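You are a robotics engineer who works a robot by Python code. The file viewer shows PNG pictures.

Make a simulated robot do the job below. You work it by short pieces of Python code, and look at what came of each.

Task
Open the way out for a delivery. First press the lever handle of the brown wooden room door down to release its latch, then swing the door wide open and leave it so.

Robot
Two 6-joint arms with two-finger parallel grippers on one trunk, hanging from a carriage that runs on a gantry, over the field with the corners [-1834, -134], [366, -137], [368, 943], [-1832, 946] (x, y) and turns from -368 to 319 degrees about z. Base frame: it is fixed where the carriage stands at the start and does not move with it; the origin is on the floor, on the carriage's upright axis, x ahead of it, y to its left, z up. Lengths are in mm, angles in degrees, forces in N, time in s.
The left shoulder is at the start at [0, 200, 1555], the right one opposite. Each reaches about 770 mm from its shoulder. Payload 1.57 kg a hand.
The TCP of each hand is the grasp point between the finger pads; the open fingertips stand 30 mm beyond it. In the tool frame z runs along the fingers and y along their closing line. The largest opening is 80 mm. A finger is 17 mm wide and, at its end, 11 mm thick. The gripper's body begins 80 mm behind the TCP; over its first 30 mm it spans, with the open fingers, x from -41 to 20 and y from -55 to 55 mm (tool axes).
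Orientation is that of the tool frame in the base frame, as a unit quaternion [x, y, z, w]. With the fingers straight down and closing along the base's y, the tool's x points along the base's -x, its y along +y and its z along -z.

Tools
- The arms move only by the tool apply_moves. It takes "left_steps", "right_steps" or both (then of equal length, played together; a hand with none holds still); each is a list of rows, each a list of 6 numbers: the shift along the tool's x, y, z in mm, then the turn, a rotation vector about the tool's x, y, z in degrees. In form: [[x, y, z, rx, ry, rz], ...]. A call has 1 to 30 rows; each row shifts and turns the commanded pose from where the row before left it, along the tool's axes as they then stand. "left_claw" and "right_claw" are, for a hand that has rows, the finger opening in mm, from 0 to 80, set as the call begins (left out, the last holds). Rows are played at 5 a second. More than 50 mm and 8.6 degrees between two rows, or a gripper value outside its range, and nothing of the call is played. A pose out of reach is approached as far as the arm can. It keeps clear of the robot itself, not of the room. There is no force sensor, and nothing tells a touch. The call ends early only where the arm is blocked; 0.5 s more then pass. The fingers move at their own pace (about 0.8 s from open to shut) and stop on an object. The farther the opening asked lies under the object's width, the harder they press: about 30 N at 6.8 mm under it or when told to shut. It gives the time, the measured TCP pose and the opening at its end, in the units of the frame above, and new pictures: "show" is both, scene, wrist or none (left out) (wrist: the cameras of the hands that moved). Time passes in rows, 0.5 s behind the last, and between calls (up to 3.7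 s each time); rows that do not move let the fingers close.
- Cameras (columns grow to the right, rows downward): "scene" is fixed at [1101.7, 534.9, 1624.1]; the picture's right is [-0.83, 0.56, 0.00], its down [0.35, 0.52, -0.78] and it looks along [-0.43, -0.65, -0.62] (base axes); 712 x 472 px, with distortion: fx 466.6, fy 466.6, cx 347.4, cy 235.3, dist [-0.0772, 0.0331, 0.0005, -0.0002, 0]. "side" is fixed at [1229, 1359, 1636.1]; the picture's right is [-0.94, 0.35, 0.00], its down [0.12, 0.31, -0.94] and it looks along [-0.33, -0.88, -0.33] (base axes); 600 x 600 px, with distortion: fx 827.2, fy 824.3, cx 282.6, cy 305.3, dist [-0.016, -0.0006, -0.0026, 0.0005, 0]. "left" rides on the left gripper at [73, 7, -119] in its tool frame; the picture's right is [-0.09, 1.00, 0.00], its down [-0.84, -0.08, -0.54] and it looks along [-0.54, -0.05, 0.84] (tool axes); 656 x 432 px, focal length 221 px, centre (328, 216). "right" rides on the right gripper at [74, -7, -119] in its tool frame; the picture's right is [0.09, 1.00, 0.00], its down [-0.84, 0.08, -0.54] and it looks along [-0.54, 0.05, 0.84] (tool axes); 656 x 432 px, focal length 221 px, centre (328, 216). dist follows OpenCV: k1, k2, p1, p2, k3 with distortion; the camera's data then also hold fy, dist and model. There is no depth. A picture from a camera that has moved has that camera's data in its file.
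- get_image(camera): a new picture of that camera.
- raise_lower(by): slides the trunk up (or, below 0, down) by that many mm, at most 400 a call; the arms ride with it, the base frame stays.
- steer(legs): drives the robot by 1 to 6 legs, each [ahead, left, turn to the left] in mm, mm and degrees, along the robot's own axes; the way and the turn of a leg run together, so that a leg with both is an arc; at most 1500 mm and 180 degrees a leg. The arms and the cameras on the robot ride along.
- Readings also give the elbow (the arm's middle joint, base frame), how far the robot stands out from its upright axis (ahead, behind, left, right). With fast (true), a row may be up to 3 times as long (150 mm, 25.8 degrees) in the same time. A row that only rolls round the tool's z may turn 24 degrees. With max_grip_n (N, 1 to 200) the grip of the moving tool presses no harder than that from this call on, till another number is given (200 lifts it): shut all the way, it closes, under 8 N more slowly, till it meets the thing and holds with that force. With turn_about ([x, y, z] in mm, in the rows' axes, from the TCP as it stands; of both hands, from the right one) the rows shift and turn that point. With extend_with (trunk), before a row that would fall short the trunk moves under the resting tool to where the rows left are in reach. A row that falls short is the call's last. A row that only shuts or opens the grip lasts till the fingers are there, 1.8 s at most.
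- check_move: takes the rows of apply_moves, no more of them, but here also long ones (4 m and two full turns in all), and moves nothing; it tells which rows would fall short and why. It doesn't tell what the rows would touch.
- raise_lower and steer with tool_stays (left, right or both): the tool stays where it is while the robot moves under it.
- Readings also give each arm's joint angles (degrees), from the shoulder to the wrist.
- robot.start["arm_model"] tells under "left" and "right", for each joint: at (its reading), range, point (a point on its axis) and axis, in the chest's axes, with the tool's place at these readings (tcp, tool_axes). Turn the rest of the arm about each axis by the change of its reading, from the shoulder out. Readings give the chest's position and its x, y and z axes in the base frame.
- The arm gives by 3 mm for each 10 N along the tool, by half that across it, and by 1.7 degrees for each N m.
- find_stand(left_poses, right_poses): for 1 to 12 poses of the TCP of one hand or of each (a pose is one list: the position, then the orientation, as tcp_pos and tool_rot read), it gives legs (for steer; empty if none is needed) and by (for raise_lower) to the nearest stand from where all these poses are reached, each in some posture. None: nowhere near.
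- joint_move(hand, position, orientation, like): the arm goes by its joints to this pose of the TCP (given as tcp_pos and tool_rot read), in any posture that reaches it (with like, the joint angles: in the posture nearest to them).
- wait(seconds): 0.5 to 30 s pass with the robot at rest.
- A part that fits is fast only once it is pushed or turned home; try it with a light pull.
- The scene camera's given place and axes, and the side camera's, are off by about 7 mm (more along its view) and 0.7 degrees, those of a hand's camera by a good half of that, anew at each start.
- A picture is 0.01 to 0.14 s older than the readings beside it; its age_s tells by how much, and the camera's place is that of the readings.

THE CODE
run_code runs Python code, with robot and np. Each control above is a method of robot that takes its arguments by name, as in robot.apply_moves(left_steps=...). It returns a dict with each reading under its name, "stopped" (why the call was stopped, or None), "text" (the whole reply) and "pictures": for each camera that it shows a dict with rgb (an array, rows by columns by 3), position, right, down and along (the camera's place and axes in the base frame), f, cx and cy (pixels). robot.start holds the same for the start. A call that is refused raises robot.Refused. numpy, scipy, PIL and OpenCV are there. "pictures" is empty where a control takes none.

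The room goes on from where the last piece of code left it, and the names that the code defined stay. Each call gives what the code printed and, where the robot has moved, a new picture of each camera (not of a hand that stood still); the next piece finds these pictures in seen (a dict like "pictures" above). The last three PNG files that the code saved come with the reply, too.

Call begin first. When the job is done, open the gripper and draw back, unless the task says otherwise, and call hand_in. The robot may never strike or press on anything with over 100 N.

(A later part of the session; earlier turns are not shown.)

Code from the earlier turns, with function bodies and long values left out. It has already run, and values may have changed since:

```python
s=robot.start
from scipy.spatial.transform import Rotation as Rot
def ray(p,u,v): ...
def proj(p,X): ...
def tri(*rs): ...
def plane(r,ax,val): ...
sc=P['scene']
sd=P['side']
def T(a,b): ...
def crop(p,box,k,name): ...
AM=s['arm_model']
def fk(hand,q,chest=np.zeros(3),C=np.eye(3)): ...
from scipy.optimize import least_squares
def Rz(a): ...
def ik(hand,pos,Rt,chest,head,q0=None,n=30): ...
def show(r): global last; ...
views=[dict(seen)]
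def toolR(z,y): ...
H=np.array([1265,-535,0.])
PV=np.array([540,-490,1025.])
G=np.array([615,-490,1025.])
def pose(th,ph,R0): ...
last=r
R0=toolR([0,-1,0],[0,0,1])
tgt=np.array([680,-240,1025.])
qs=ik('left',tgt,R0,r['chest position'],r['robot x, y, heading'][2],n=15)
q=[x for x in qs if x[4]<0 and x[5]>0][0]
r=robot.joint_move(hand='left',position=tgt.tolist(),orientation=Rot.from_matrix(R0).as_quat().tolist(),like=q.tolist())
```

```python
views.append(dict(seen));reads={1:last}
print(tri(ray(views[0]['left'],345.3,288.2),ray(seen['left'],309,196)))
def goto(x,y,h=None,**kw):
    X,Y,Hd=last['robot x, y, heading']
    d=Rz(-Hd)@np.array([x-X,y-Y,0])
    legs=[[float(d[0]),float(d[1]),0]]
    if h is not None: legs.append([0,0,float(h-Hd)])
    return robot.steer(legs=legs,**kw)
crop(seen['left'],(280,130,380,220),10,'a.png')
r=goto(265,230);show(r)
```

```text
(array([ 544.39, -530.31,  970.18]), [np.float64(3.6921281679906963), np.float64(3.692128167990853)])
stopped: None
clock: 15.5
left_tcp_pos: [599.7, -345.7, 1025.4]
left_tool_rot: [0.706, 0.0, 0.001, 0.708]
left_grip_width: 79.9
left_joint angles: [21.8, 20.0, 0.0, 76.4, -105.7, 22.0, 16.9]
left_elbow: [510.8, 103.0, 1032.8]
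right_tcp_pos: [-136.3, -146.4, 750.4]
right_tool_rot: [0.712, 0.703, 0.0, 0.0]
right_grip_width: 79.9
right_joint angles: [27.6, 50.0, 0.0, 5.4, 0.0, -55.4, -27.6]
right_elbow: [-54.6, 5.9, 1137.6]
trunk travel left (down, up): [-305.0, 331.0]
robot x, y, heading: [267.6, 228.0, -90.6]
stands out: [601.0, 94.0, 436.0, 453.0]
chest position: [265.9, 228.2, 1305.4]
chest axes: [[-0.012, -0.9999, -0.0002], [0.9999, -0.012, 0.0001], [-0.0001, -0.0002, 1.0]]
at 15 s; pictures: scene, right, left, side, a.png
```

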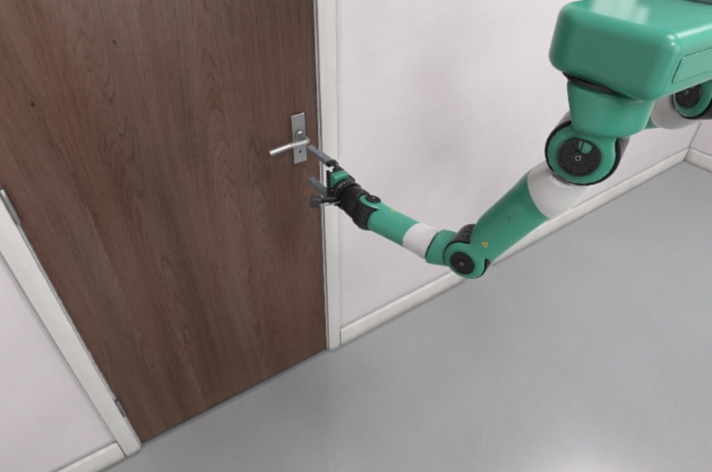

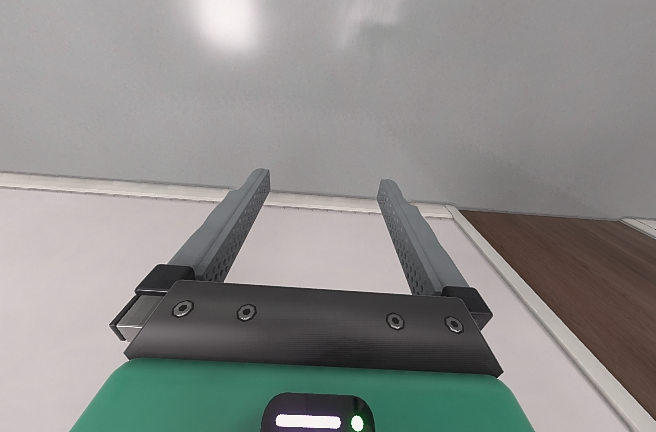

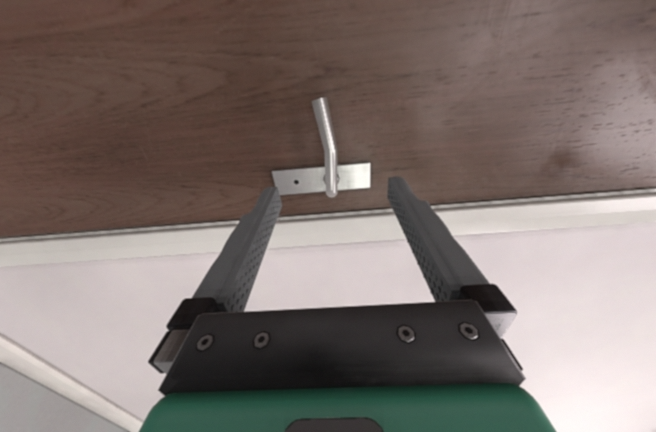

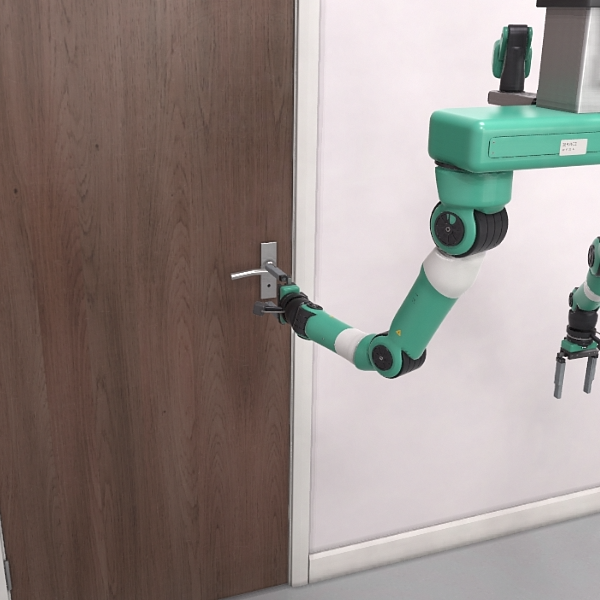

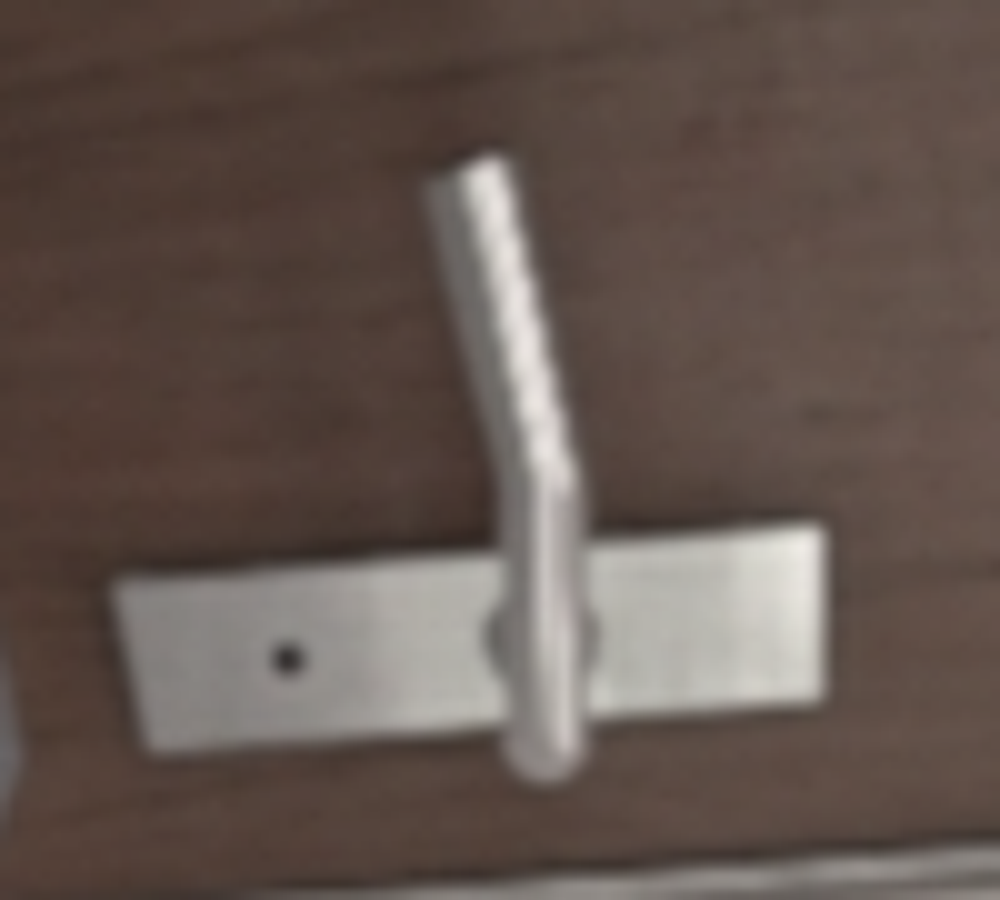

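```python
views.append(dict(seen));reads[2]=last
def cur(hand,r=None):
    r=r or last
    return np.array(r[hand+'_tcp_pos'],float),Rot.from_quat(r[hand+'_tool_rot']).as_matrix()
def rows_through(p0,Ra,poses):
    rows=[]
    for p,R_ in poses:
        rows.append(np.r_[Ra.T@(p-p0),Rot.from_matrix(Ra.T@R_).as_rotvec(degrees=True)].tolist());p0,Ra=p,R_
    return rows
def line(p0,Ra,p1,Rb,mm=25,deg=5):
    rv=Rot.from_matrix(Ra.T@Rb).as_rotvec()
    n=int(max(1,np.ceil(np.linalg.norm(p1-p0)/mm),np.ceil(np.degrees(np.linalg.norm(rv))/deg)))
    return [(p0+(p1-p0)*k/n,Ra@Rot.from_rotvec(rv*k/n).as_matrix()) for k in range(1,n+1)]
def move(hand,p1,Rb=None,mm=25,deg=5,claw=None,show_='both',**kw):
    global last
    p0,Ra=cur(hand);Rb=Ra if Rb is None else Rb
    rows=rows_through(p0,Ra,line(p0,Ra,np.array(p1,float),Rb,mm,deg))
    a={hand+'_steps':rows}
    if claw is not None:a[hand+'_claw']=claw
    r=robot.apply_moves(show=show_,**a,**kw);last=r
    print(hand,'stopped',r['stopped'],'t',r['clock'],'tcp',r[hand+'_tcp_pos'],'rot err',Rot.from_matrix(cur(hand)[1]@Rb.T).as_rotvec(degrees=True),'w',r[hand+'_grip_width'],'q',r[hand+'_joint angles'],'chest',r['chest position'])
    return r
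vl=[views[1]['left'],views[2]['left']]
r=move('left',[500,-360,1025],R0);vl.append(r['pictures']['left']);cal=[(r['pictures']['scene'],r)]
r=move('left',[560,-350,1125],R0);vl.append(r['pictures']['left']);cal.append((r['pictures']['scene'],r))
def zoomat(p,X,name,half=50,k=8):
    u,v=proj(p,X)[0];box=(int(u)-half,int(v)-half,int(u)+half,int(v)+half);crop(p,box,k,name);print(name,box,k);return box
bx=[zoomat(p,[580,-505,1015],n,half=70,k=7) for p,n in zip(vl[1:],['a.png','b.png','c.png'])]
```

```text
left stopped None t 17.3 tcp [500.2, -361.1, 1026.1] rot err [-0.16 -0.08  0.08] w 79.9 q [6.1, 17.8, 0.0, 79.8, -144.3, 9.2, 54.7] chest [265.5, 227.1, 1306.0]
left stopped None t 18.9 tcp [562.9, -348.6, 1123.9] rot err [0.16 0.32 0.  ] w 79.9 q [16.1, 21.6, 0.0, 98.6, -151.3, 33.8, 65.8] chest [265.5, 227.1, 1306.0]
a.png (250, 91, 390, 231) 7
b.png (238, -3, 378, 137) 7
c.png (167, 67, 307, 207) 7
at 19 s; pictures: scene, left, side, a.png, b.png, c.png
```

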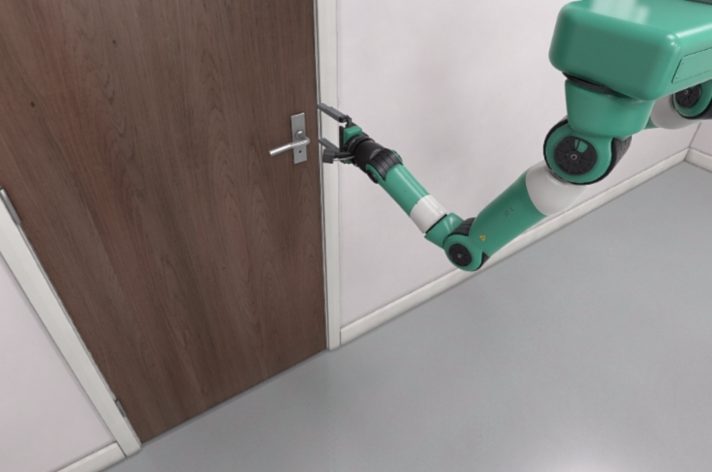

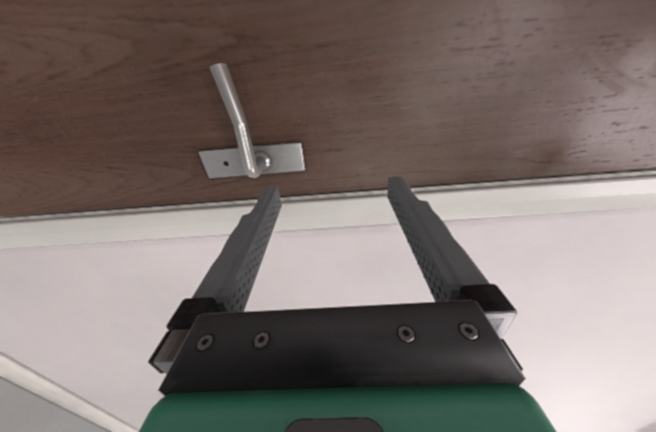

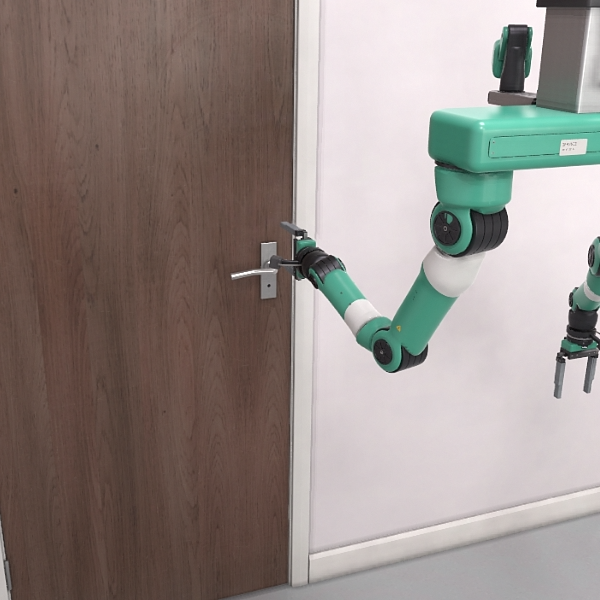

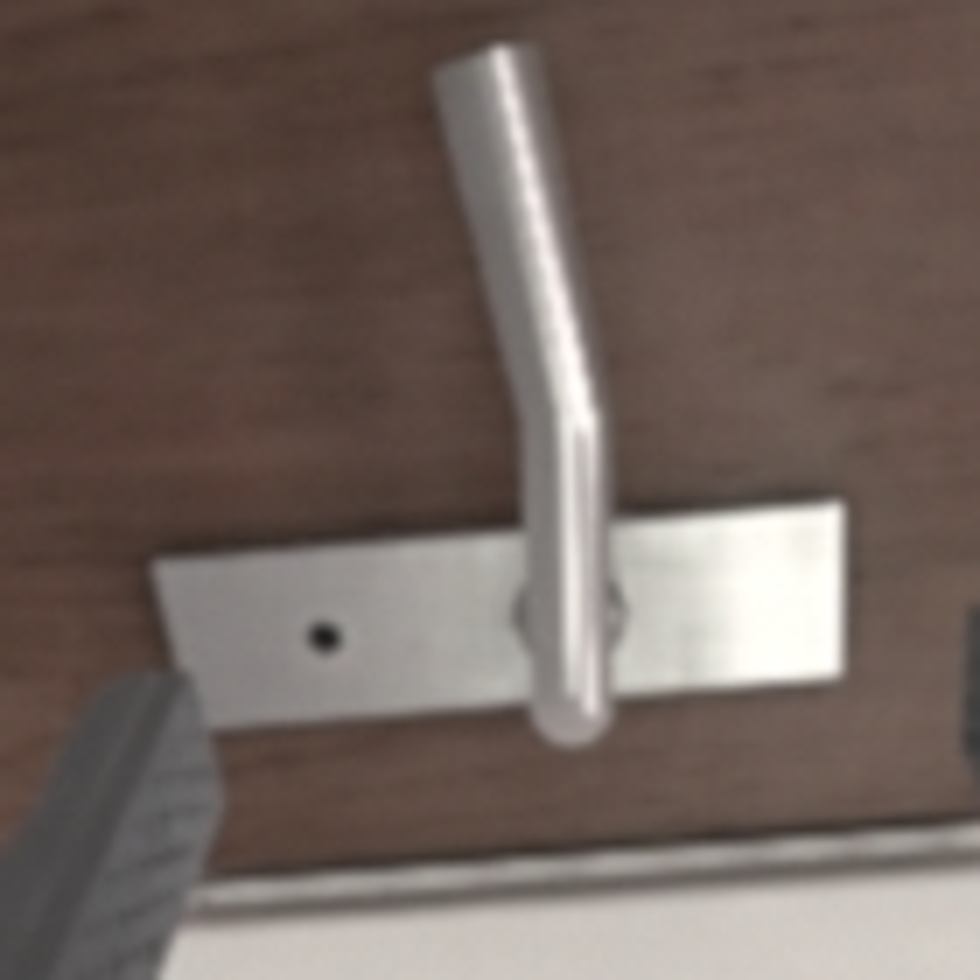

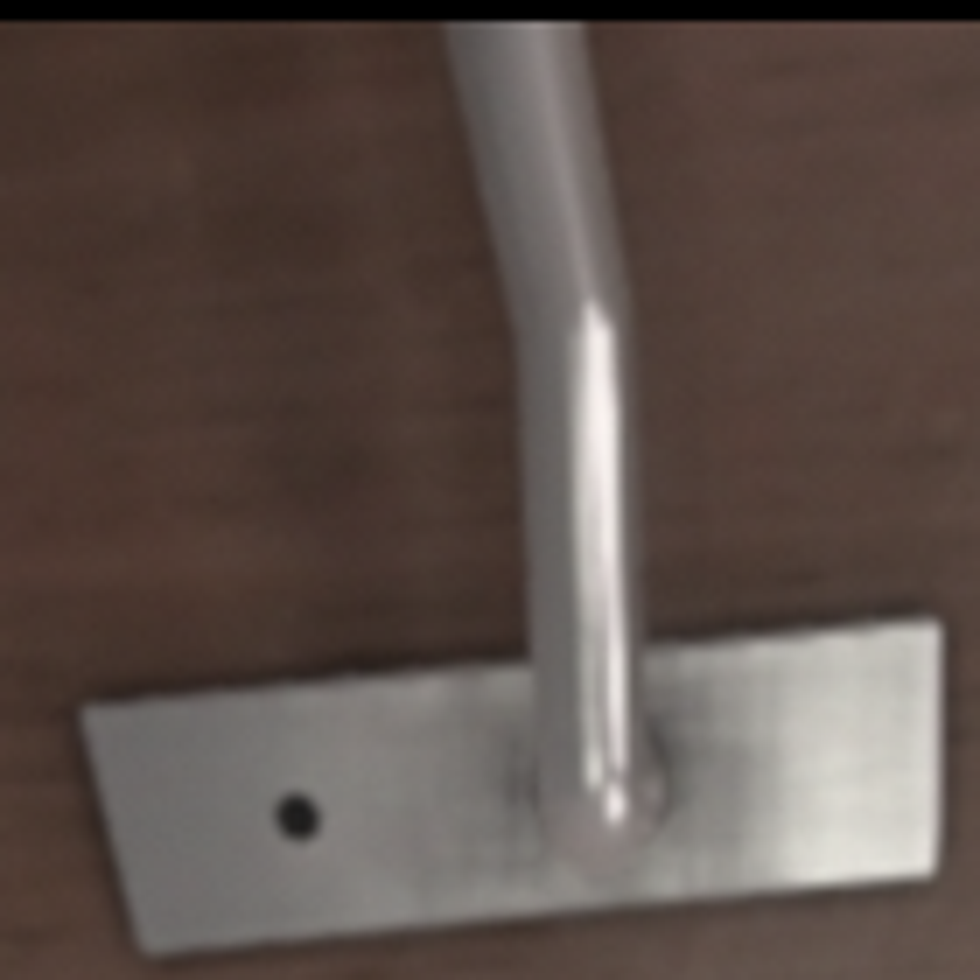

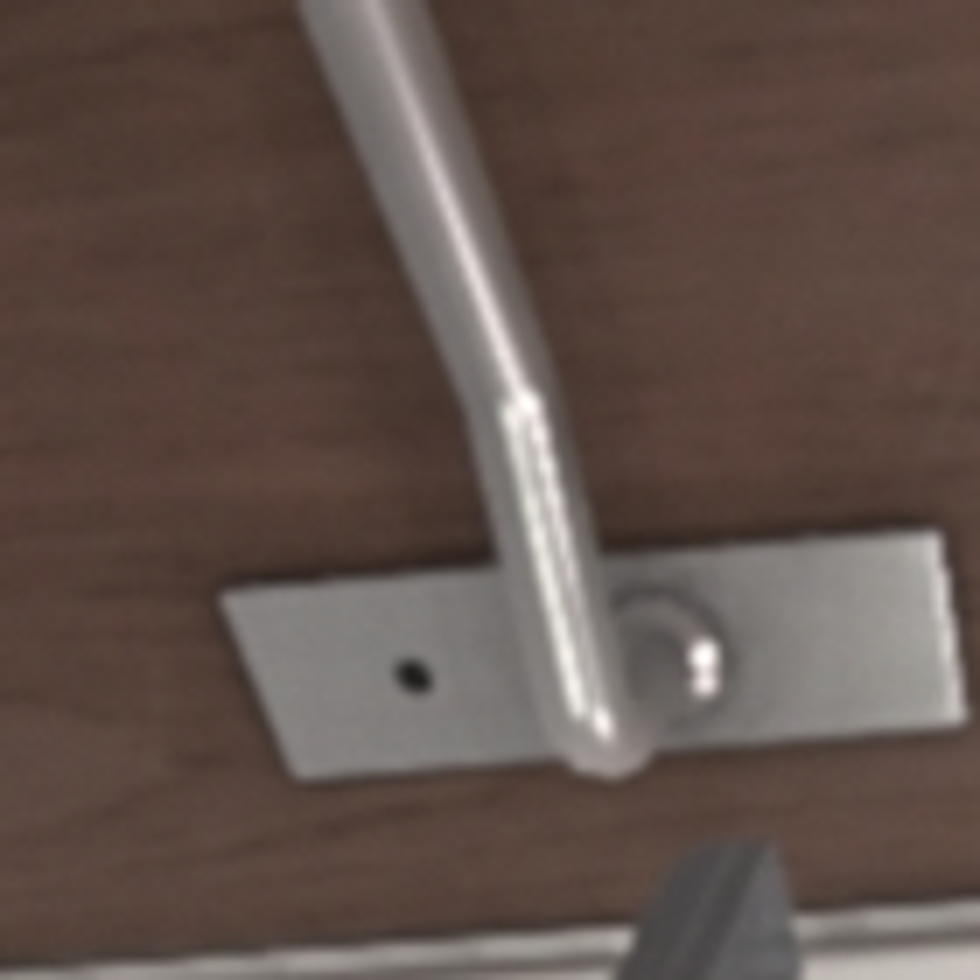

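```python
org=[((280,130),10),((250,91),7),((238,-3),7),((167,67),7)]
def px(i,u,v): (a,b),k=org[i];return a+u/k-.5,b+v/k-.5
obs={'key':[(288,659),(324,637),(297,817),(414,676)],
'BLhinge':[(112,578),(152,560),(79,706),(219,595)],
'Thinge':[(826,520),(846,499),(944,617),(940,529)],
'Tlatch':[(826,702),(845,680),(938,880),(962,722)],
'Blatch':[(148,756),None,(143,958),(297,781)],
'elbow':[(545,745),(571,707),(594,822),(603,728)],
'kink':[(541,480),(563,415),(572,315),(517,385)],
'tip':[(466,170),(487,60),None,((218.5-167+.5)*7,(66-67+.5)*7)]}
F={}
for k,o in obs.items():
    X,e=tri(*[ray(vl[i],*px(i,*q)) for i,q in enumerate(o) if q]);F[k]=X;print(k,X,np.array(e))
# check the camera on own fingertips
p=vl[3];pos,Rt=cur('left')
for sg in(-1,1):
    for xx in(-8.5,8.5):
        print(sg,xx,proj(p,pos+Rt@np.array([xx,sg*40,30])),proj(p,pos+Rt@np.array([xx,sg*51,30])))
crop(p,(240,160,440,240),6,'a.png')
```

```text
key [ 537.41 -547.56  969.51] [0.68 0.6  0.89 0.45]
BLhinge [ 558.11 -549.59  934.52] [1.35 0.79 0.76 1.34]
Thinge [ 558.25 -548.48 1085.76] [1.07 0.71 0.76 1.08]
Tlatch [ 517.55 -544.55 1084.92] [0.75 1.11 1.54 1.53]
Blatch [ 515.64 -548.74  934.73] [0.81 0.72 0.25]
elbow [ 538.36 -500.74 1024.48] [0.41 0.52 0.88 1.01]
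kink [ 598.39 -492.31 1028.5 ] [0.92 0.29 0.8  1.42]
tip [ 651.92 -498.35 1020.84] [0.67 0.89 0.37]
-1 -8.5 [[277.08 204.72]] [[263.16 205.82]]
-1 8.5 [[272.1  184.71]] [[257.42 185.94]]
1 -8.5 [[381.04 196.48]] [[395.72 195.32]]
1 8.5 [[381.97 175.49]] [[397.51 174.19]]
at 19 s; pictures: a.png
```

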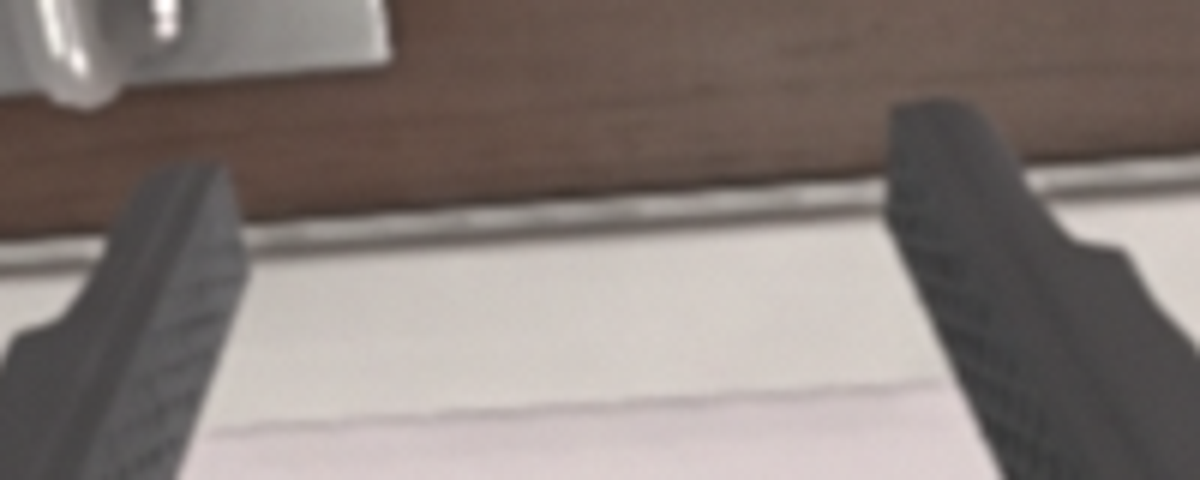

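```python
Ry=lambda a:Rot.from_euler('y',a,degrees=True).as_matrix()
Rg=Ry(7)@R0
r=move('left',[622,-310,1020],Rg)
r=goto(268,128);show(r)
crop(sc,(0,170,60,250),10,'a.png');crop(sc,(95,380,175,470),10,'b.png');crop(views[0]['left'],(470,30,560,120),10,'c.png')
```

```text
left stopped None t 20.7 tcp [620.1, -310.4, 1021.2] rot err [-0.16 -0.27  0.09] w 79.9 q [27.0, 14.9, 0.0, 82.8, -105.1, 27.2, 23.6] chest [265.5, 227.2, 1306.0]
stopped: None
clock: 22.3
left_tcp_pos: [620.8, -411.4, 1020.6]
left_tool_rot: [0.706, 0.042, -0.04, 0.706]
left_grip_width: 79.9
left_joint angles: [27.0, 14.9, 0.0, 82.9, -105.4, 27.2, 23.8]
left_elbow: [514.1, 27.1, 1021.4]
right_tcp_pos: [-135.4, -247.3, 750.0]
right_tool_rot: [0.712, 0.703, 0.0, 0.0]
right_grip_width: 79.9
right_joint angles: [27.6, 50.0, 0.0, 5.4, 0.0, -55.4, -27.6]
right_elbow: [-54.9, -95.3, 1133.5]
trunk travel left (down, up): [-305.0, 331.0]
robot x, y, heading: [265.5, 126.5, -90.8]
stands out: [565.0, 94.0, 455.0, 453.0]
chest position: [266.8, 128.5, 1305.7]
chest axes: [[-0.012, -0.9999, -0.0002], [0.9999, -0.012, 0.0], [0.0, -0.0002, 1.0]]
at 22 s; pictures: scene, right, left, side, a.png, b.png, c.png
```

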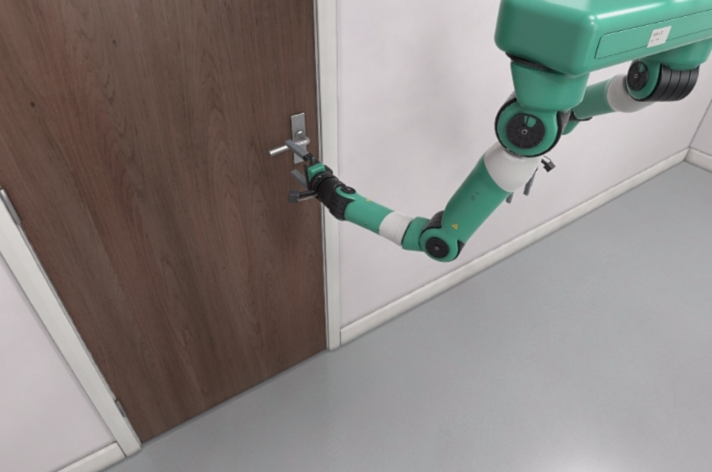

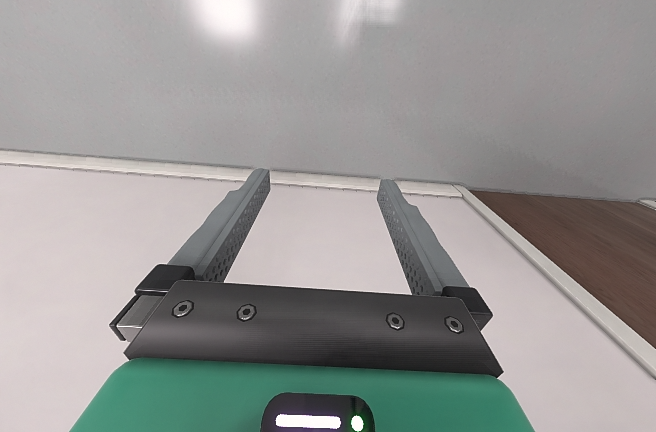

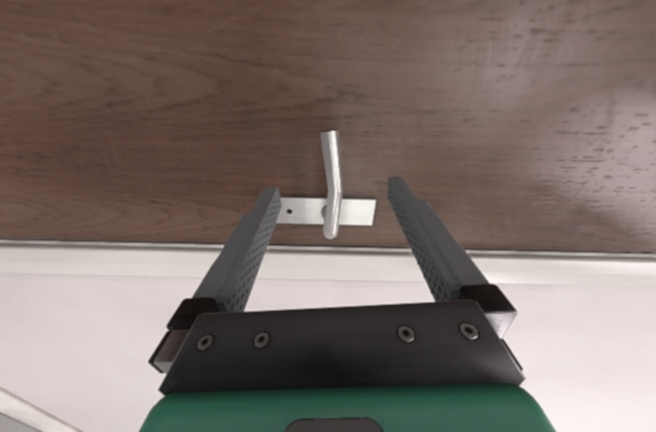

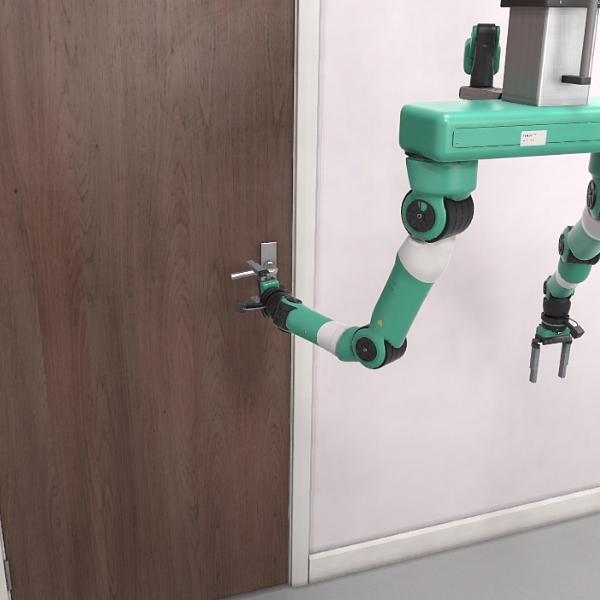

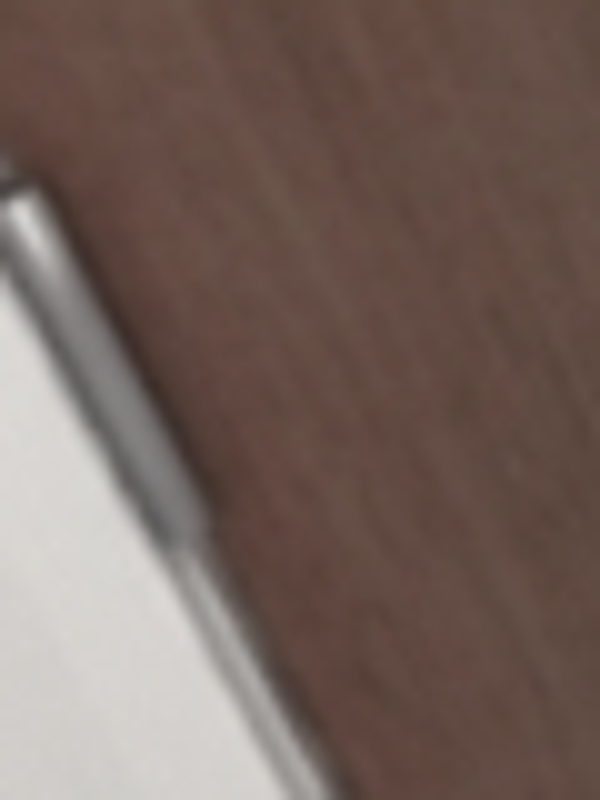

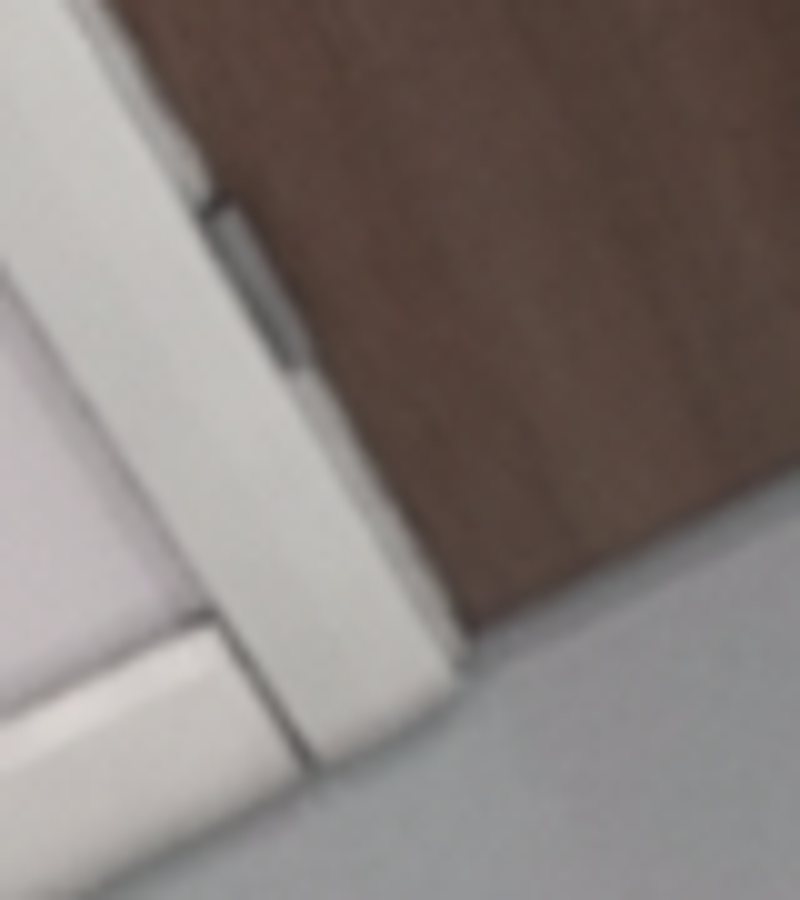

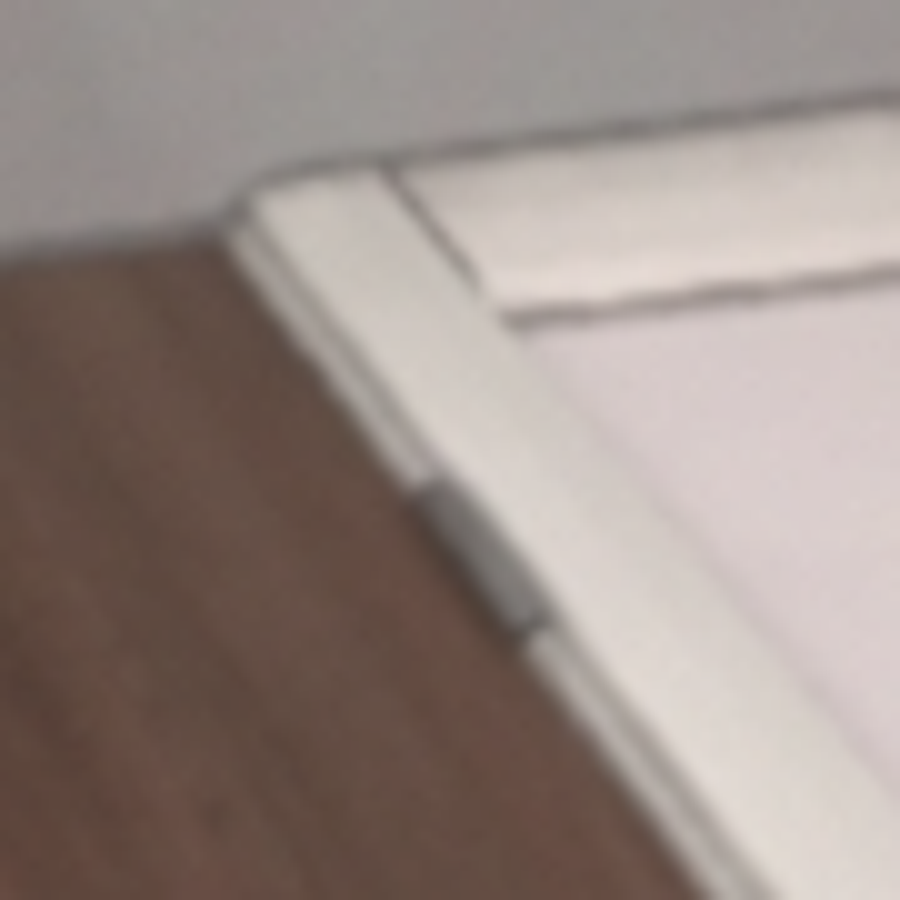

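```python
vpre=seen['left']
def corr(p,c):
    M=np.array([p['right'],p['down'],p['along']]).T
    M2=M@Rot.from_rotvec(np.radians(c[:3])).as_matrix()
    q=dict(p);q['right'],q['down'],q['along']=M2.T;q['position']=np.array(p['position'])+M@c[3:6];return q
O=[] # cam id, picture, point name or xyz, uv, sigma
for k,o in obs.items():
    for i,q in enumerate(o):
        if q:O.append((0,vl[i],k,px(i,*q),.6 if k not in('kink','elbow','tip') else 1.2))
def cp(o,k,u,v): return (o[0]+u/k-.5,o[1]+v/k-.5)
for k,a,b in [('key',(452,517),(489,555)),('BLhinge',(393,641),(411,692)),('Blatch',(522,603),(562,680)),('Thinge',(358,163),(409,134)),('Tlatch',(495,133),(567,125)),('tip',(152,537),(117,467)),('elbow',(520,405),(548,405))]:
    O.append((1,sc,k,cp((255,100),10,*a),.6));O.append((2,sd,k,cp((220,230),10,*b),.6))
O+= [(0,views[0]['left'],'key',(344.8,287.7),.8)]
O+= [(1,sc,'h1top',cp((95,380),10,218,205),.7),(1,sc,'h1bot',cp((95,380),10,297,368),.7),(1,sc,'h2top',cp((0,170),10,12,188),.7),(1,sc,'h2bot',cp((0,170),10,190,540),.7),
 (0,views[0]['left'],'h1top',cp((470,30),10,535,628),.7),(0,views[0]['left'],'h1bot',cp((470,30),10,428,488),.7),
 (2,sd,'h1top',(5.8,560.5),1),(2,sd,'h1bot',(8,589.5),1),
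 (1,sc,'f1',cp((95,380),10,315,770),.7),(0,views[0]['left'],'f1',cp((470,30),10,385,165),.7),
 (1,sc,'f2',(340.3,346),1),(2,sd,'f2',(308.3,583.3),1),(0,views[0]['left'],'f2',(302,71),1.2)]
h=lambda a:(a[0]/2-.5,a[1]/2-.5)
for hand,prs in [('right',[((729,298),(682,577)),((768,324),(714,599))]),('left',[((1029,546),(896,771)),((1103,600),(950,811))])]:
    pos,Rt=cur(hand,s)
    for sg,(a,b) in zip((-1,1),prs):
        X=pos+Rt@np.array([0,sg*45.5,30]);O.append((1,sc,X,h(a),1.5));O.append((2,sd,X,h(b),1.5))
pos,Rt=cur('left',cal[1][1])
for loc,uv in [((8,-40,30),(276.5,187)),((-8,-40,30),(281.2,204.5)),((8,40,30),(388,177)),((-8,40,30),(387.2,194.5))]:
    O.append((0,vl[3],pos+Rt@np.array(loc),uv,1.5))
names=list(obs.keys())
def unpack(x):
    pts={k:x[18+3*i:21+3*i] for i,k in enumerate(names)};e=x[18+3*len(names):]
    for i,k in enumerate(['h1bot','h1top','h2bot','h2top']):pts[k]=np.array([e[0],e[1],e[2+i]])
    pts['f1']=np.array([e[6],e[7],0]);pts['f2']=np.array([e[8],e[9],0])
    return x[:18].reshape(3,6),pts
def resid(x):
    cs,pts=unpack(x);out=[]
    for c,p,k,uv,sg in O:
        X=pts[k] if isinstance(k,str) else k
        out+=list((proj(corr(p,cs[c]),X)[0]-uv)/sg)
    out+=list(cs[0]/[.4,.4,.4,4,4,5])+list(cs[1]/[.7,.7,.7,7,7,12])+list(cs[2]/[.7,.7,.7,7,7,12])
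    return np.array(out)
x0=np.r_[np.zeros(18),np.concatenate([F[k] for k in names]),1265,-545,200,290,950,1040,1330,-540,425,-535]
sol=least_squares(resid,x0,loss='soft_l1');CS,PT=unpack(sol.x)
print(CS);[print(k,v) for k,v in PT.items()];print(np.abs(sol.fun).max(),np.sqrt(np.mean(sol.fun**2)))
cov=np.linalg.inv(sol.jac.T@sol.jac);print(np.sqrt(np.diag(cov))[18:])
scC=corr(sc,CS[1]);sdC=corr(sd,CS[2])
for q in [(142,443.5),(326.5,348)]:print(plane(ray(scC,*q),2,8))
```

```text
[[-0.42 -0.4  -0.11 -2.79 -1.72  0.96]
 [ 0.16  0.31 -0.04  0.24  4.6   6.41]
 [-0.46  0.57 -0.2  -1.59 -0.69 -0.8 ]]
key [ 536.45 -547.64  964.08]
BLhinge [ 557.33 -549.    929.27]
Thinge [ 557.2  -548.74 1080.01]
Tlatch [ 516.2  -545.57 1079.18]
Blatch [ 514.94 -548.08  929.19]
elbow [ 537.33 -501.79 1019.35]
kink [ 597.81 -493.9  1023.49]
tip [ 651.4  -499.16 1015.95]
h1bot [1257.12 -549.66  202.07]
h1top [1257.12 -549.66  293.9 ]
h2bot [1257.12 -549.66 1002.93]
h2top [1257.12 -549.66 1095.67]
f1 [1316.   -537.73    0.  ]
f2 [ 412.55 -532.9     0.  ]
1.5344463793949596 0.4893959611165694
[1.21 2.76 1.05 1.26 2.78 1.21 1.3  2.54 0.82 1.6  2.8  0.85 1.44 3.1  1.44 1.56 3.29 1.1  1.25 3.45 1.01 1.28 3.32 1.36 2.34 4.06 4.78 4.38 3.5
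 3.39 3.76 4.17 3.52 4.44]
[1253.51 -551.35    8.  ]
[ 470.87 -549.02    8.  ]
at 22 s; pictures: none, as the robot has not moved
```

```python
H=np.array([1257,-548,0.]);PV=np.array([537,-500,1019.5]);G=np.array([621,-500,1020.])
r=move('left',G,Rg,mm=8,claw=50)
crop(r['pictures']['scene'],(250,100,370,220),7,'a.png')
```

```text
left stopped None t 25.2 tcp [620.9, -500.1, 1020.3] rot err [0.   0.05 0.08] w 49.9 q [21.8, 34.3, 0.0, 50.9, -78.0, 21.5, -5.8] chest [266.8, 128.0, 1305.7]
at 25 s; pictures: scene, left, side, a.png
```

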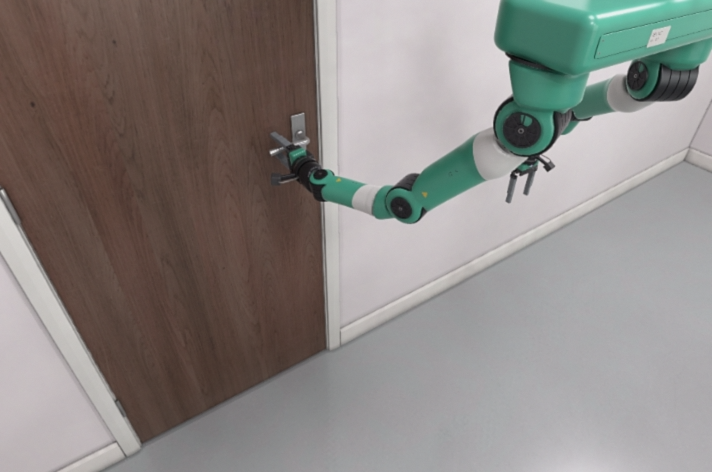

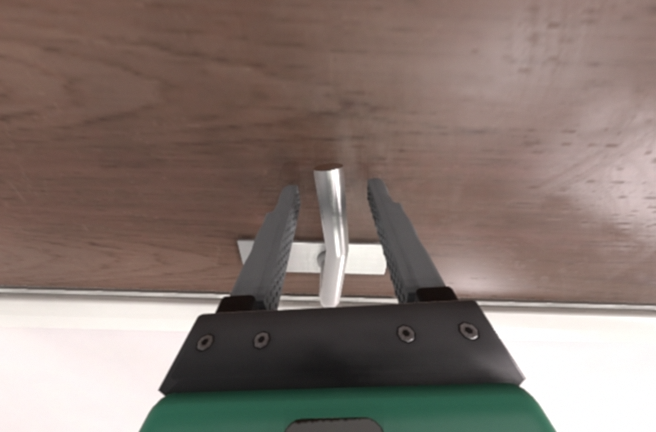

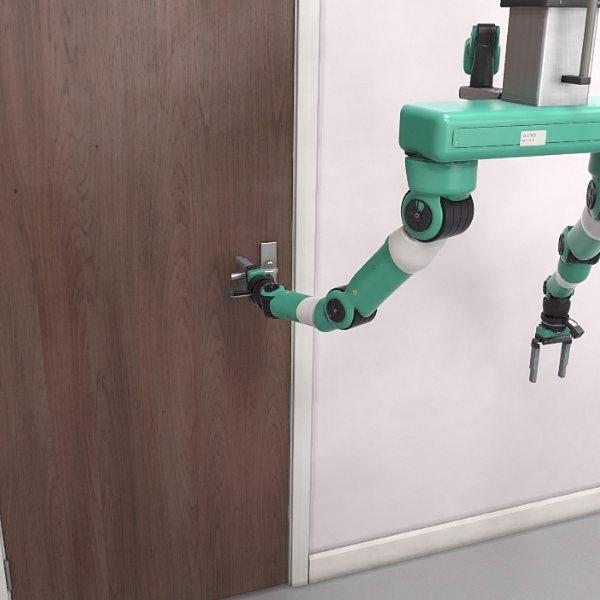

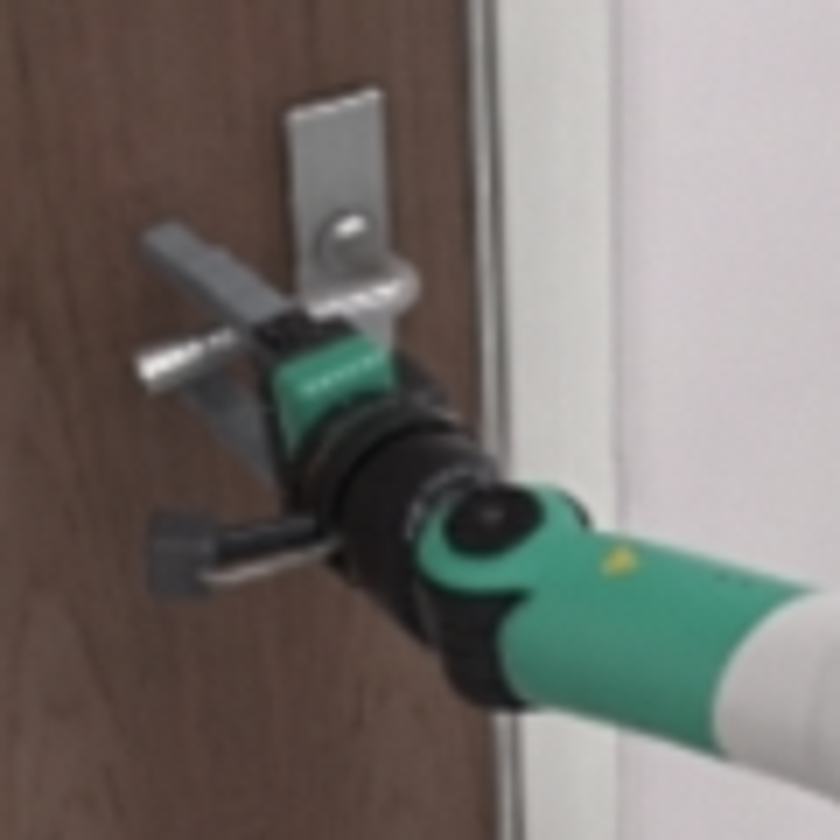

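```python
r=robot.apply_moves(left_steps=[[0]*6],left_claw=0,show='wrist');last=r;print(r['left_tcp_pos'],r['left_grip_width'])
st=dict(th=0.,ph=0.);cmd=pose(0,0,Rg);log=[]
def drive(th,ph,dth=.5,dph=2.5,show_='both'):
    global cmd,last
    n=int(max(1,np.ceil(abs(th-st['th'])/dth),np.ceil(abs(ph-st['ph'])/dph)))
    ps=[pose(st['th']+(th-st['th'])*k/n,st['ph']+(ph-st['ph'])*k/n,Rg) for k in range(1,n+1)]
    r=robot.apply_moves(left_steps=rows_through(*cmd,ps),show=show_);last=r
    cmd=ps[-1];st.update(th=th,ph=ph)
    p,R_=cur('left');log.append((th,ph,p,R_))
    print('th',th,'ph',ph,'stopped',r['stopped'],'tcp',p,'dev(tool)',cmd[1].T@(p-cmd[0]),'rot',Rot.from_matrix(cmd[1].T@R_).as_rotvec(degrees=True),'w',r['left_grip_width'],'q',r['left_joint angles'])
    return r
r=drive(0,7.5);r=drive(0,15)
```

```text
[620.8, -500.2, 1020.6] 15.7
th 0 ph 7.5 stopped None tcp [ 621.2 -500.  1009.6] dev(tool) [0.68 0.76 0.  ] rot [-0.33  0.04 -0.53] w 15.7 q [21.7, 35.2, 0.0, 46.2, -68.3, 22.5, -8.2]
th 0 ph 15 stopped None tcp [ 618.4 -500.   999.4] dev(tool) [-0.31  1.12  0.  ] rot [-0.24 -0.05 -0.19] w 15.7 q [21.5, 36.2, 0.0, 41.7, -60.5, 23.9, -9.4]
at 29 s; pictures: scene, left, side
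```

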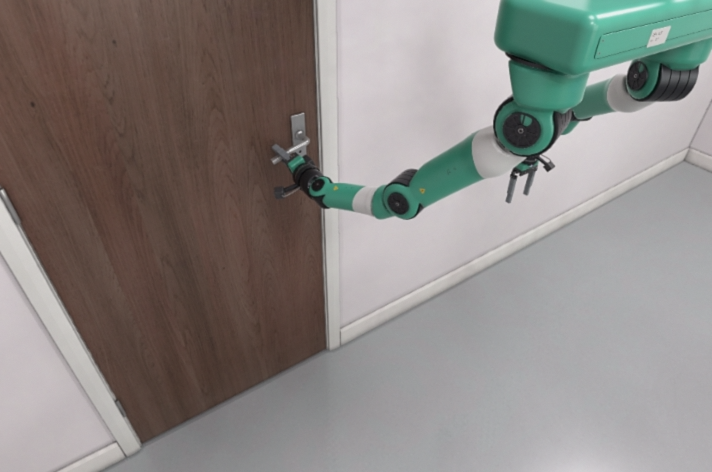

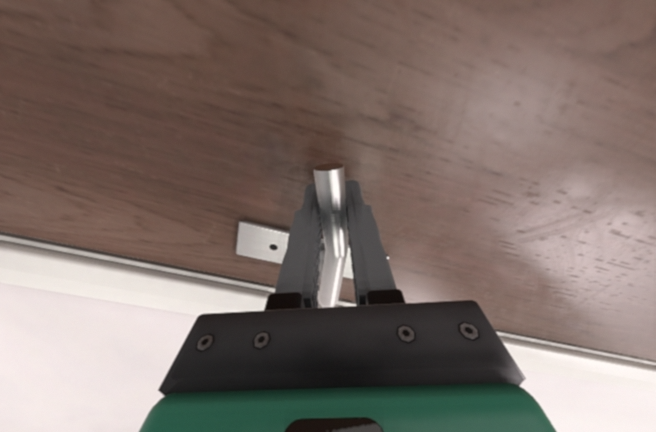

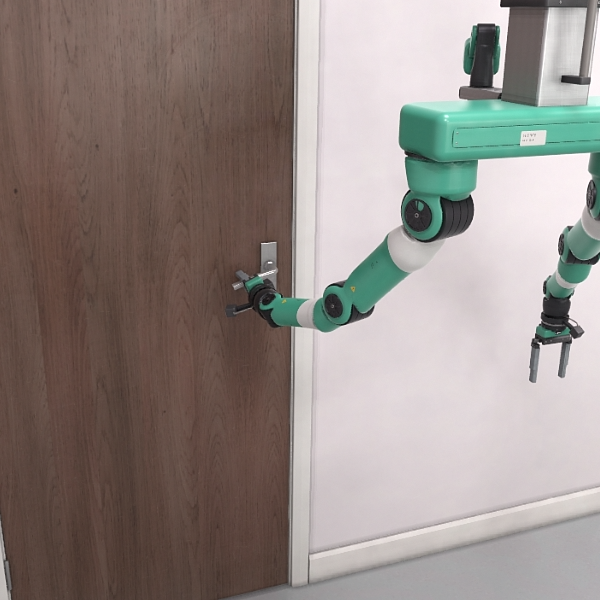

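```python
for ph in [20,24,27,30,32.5,35,37.5,40,42.5,45]:
    r=drive(0,ph,show_='none')
    p,R_=cur('left');d=cmd[1].T@(p-cmd[0])
    if r['stopped'] or d[1]>3.0 or np.linalg.norm(d)>3.8 or r['left_grip_width']>17.2: break
```

```text
th 0 ph 20 stopped None tcp [ 616.1 -499.9  994. ] dev(tool) [-1.26  2.46 -0.1 ] rot [-0.22 -0.14 -0.23] w 15.7 q [21.2, 36.9, 0.0, 38.6, -56.0, 25.0, -9.4]
th 0 ph 24 stopped None tcp [ 615.  -500.4  988.9] dev(tool) [-0.69  3.21  0.4 ] rot [-0.13 -0.12 -0.26] w 15.7 q [21.0, 37.8, 0.0, 35.4, -51.5, 26.3, -10.3]
at 30 s; pictures: scene, left, side
```

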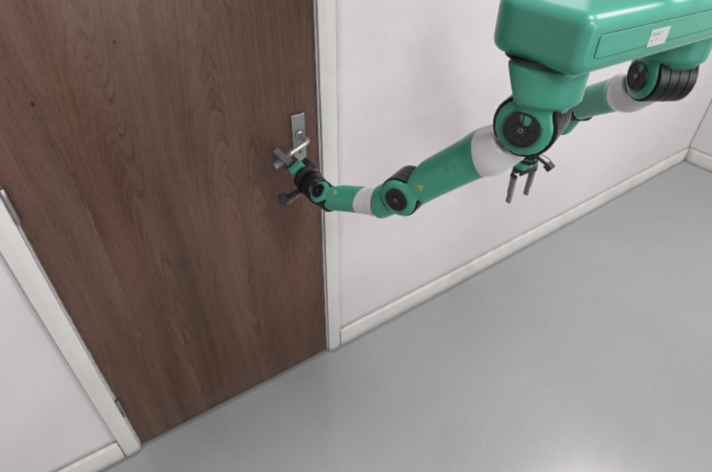

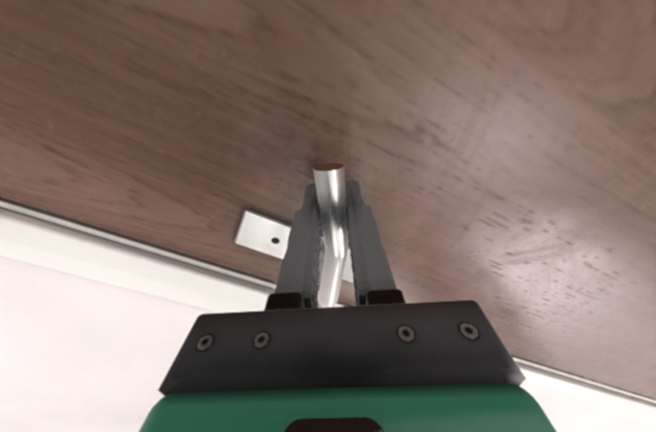

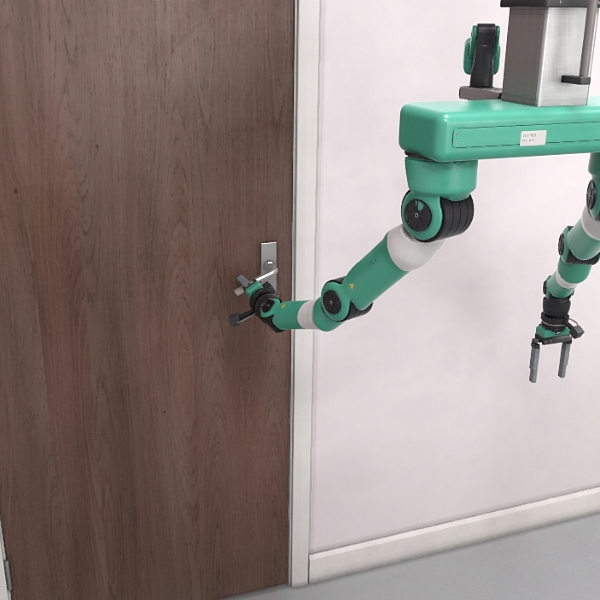

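```python
def ang(p): return np.degrees(np.arctan2(PV[2]-p[2],p[0]-PV[0]))
prev=ang(cur('left')[0])
for ph in [26.5,29,31.5,34,36.5,39,41.5,44]:
    r=drive(0,ph,show_='none')
    p,R_=cur('left');d=cmd[1].T@(p-cmd[0]);a=ang(p);print('   lever',a,a-prev)
    if r['stopped'] or a-prev<1.3 or np.linalg.norm(d)>6.5 or r['left_grip_width']>17.5: break
    prev=a
```

```text
th 0 ph 26.5 stopped None tcp [ 613.1 -499.9  984.5] dev(tool) [-0.54  2.08 -0.1 ] rot [-0.21 -0.15  0.06] w 15.7 q [20.9, 38.0, 0.0, 34.2, -50.0, 26.8, -9.6]
   lever 24.698701652103264 3.2782425328933478
th 0 ph 29 stopped None tcp [ 612.1 -499.9  982.1] dev(tool) [-0.57  3.15 -0.1 ] rot [-0.13 -0.13  0.18] w 15.7 q [20.7, 38.3, 0.0, 32.8, -48.2, 27.4, -9.3]
   lever 26.473426874296194 1.7747252221929308
th 0 ph 31.5 stopped None tcp [ 610.1 -500.5  979.7] dev(tool) [-1.33  3.62  0.5 ] rot [-0.13 -0.13  0.12] w 15.7 q [20.5, 39.1, 0.0, 30.4, -45.6, 28.3, -9.6]
   lever 28.566508554046568 2.093081679750373
th 0 ph 34 stopped None tcp [ 608.5 -499.8  974.9] dev(tool) [-0.09  2.51 -0.2 ] rot [-0.05 -0.1   0.03] w 15.7 q [20.2, 39.9, 0.0, 27.9, -43.2, 29.3, -9.7]
   lever 31.954934107084316 3.3884255530377487
th 0 ph 36.5 stopped None tcp [ 606.1 -500.6  971.4] dev(tool) [-0.08  1.94  0.6 ] rot [ 0.   -0.   -0.19] w 15.7 q [20.0, 40.5, 0.0, 25.8, -41.1, 30.2, -9.3]
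   lever 34.84149159219436 2.8865574851100426
th 0 ph 39 stopped None tcp [ 604.7 -498.5  969. ] dev(tool) [ 0.04  2.89 -1.5 ] rot [ 0.06 -0.15  0.05] w 15.7 q [19.7, 41.0, 0.0, 24.0, -39.5, 31.1, -8.8]
   lever 36.720654892055705 1.8791632998613466
th 0 ph 41.5 stopped None tcp [ 602.  -500.5  966.2] dev(tool) [-0.32  2.63  0.5 ] rot [-0.12 -0.32  0.19] w 15.7 q [19.4, 44.8, 0.0, 14.8, -33.7, 35.5, -13.1]
   lever 39.35175262626472 2.631097734209014
th 0 ph 44 stopped None tcp [ 601.9 -500.1  966.3] dev(tool) [-1.13  6.22  0.1 ] rot [-0.11  0.04  1.24] w 15.6 q [19.2, 41.9, 0.0, 21.3, -36.2, 32.2, -8.5]
   lever 39.34224943782924 -0.009503188435481036
at 37 s; pictures: scene, left, side
```

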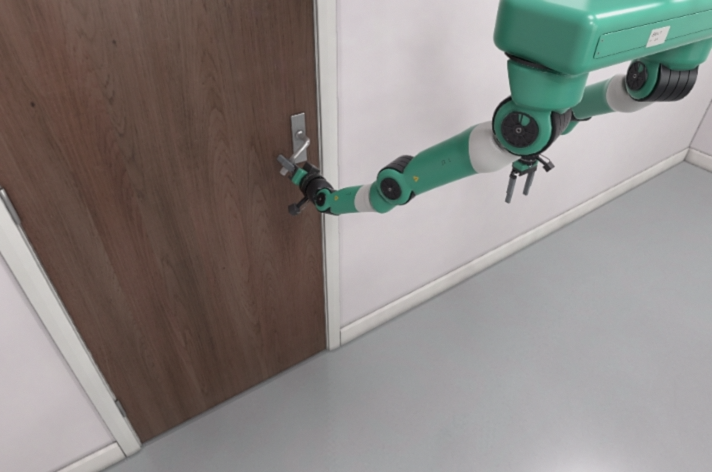

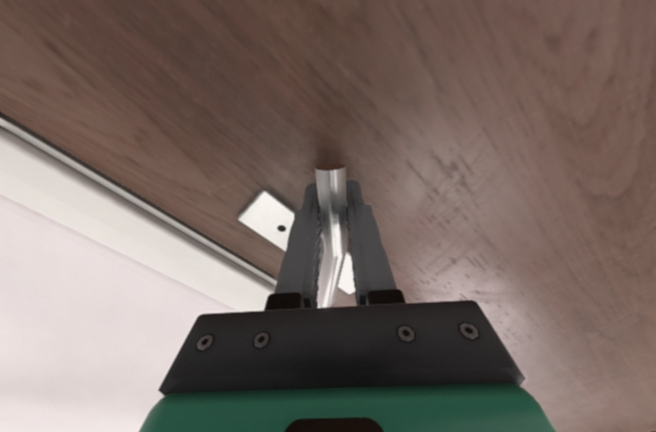

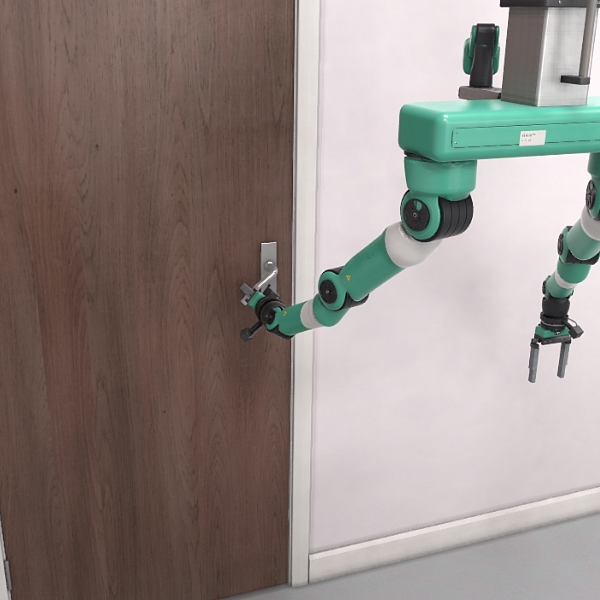

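```python
r=drive(0.4,42.5,dth=.2,show_='none')
r=drive(0.9,42.5,dth=.2)
```

```text
th 0.4 ph 42.5 stopped None tcp [ 602.1 -497.7  967.3] dev(tool) [-1.56  4.61  2.27] rot [-0.61 -0.24  0.36] w 15.8 q [19.6, 41.5, 0.0, 21.5, -37.0, 33.0, -8.5]
th 0.9 ph 42.5 stopped None tcp [ 602.2 -490.5  965.5] dev(tool) [-0.44  3.15  0.79] rot [-0.31 -0.4   0.62] w 15.8 q [20.2, 37.4, 0.0, 30.2, -43.8, 30.3, -1.3]
at 40 s; pictures: scene, left, side
```

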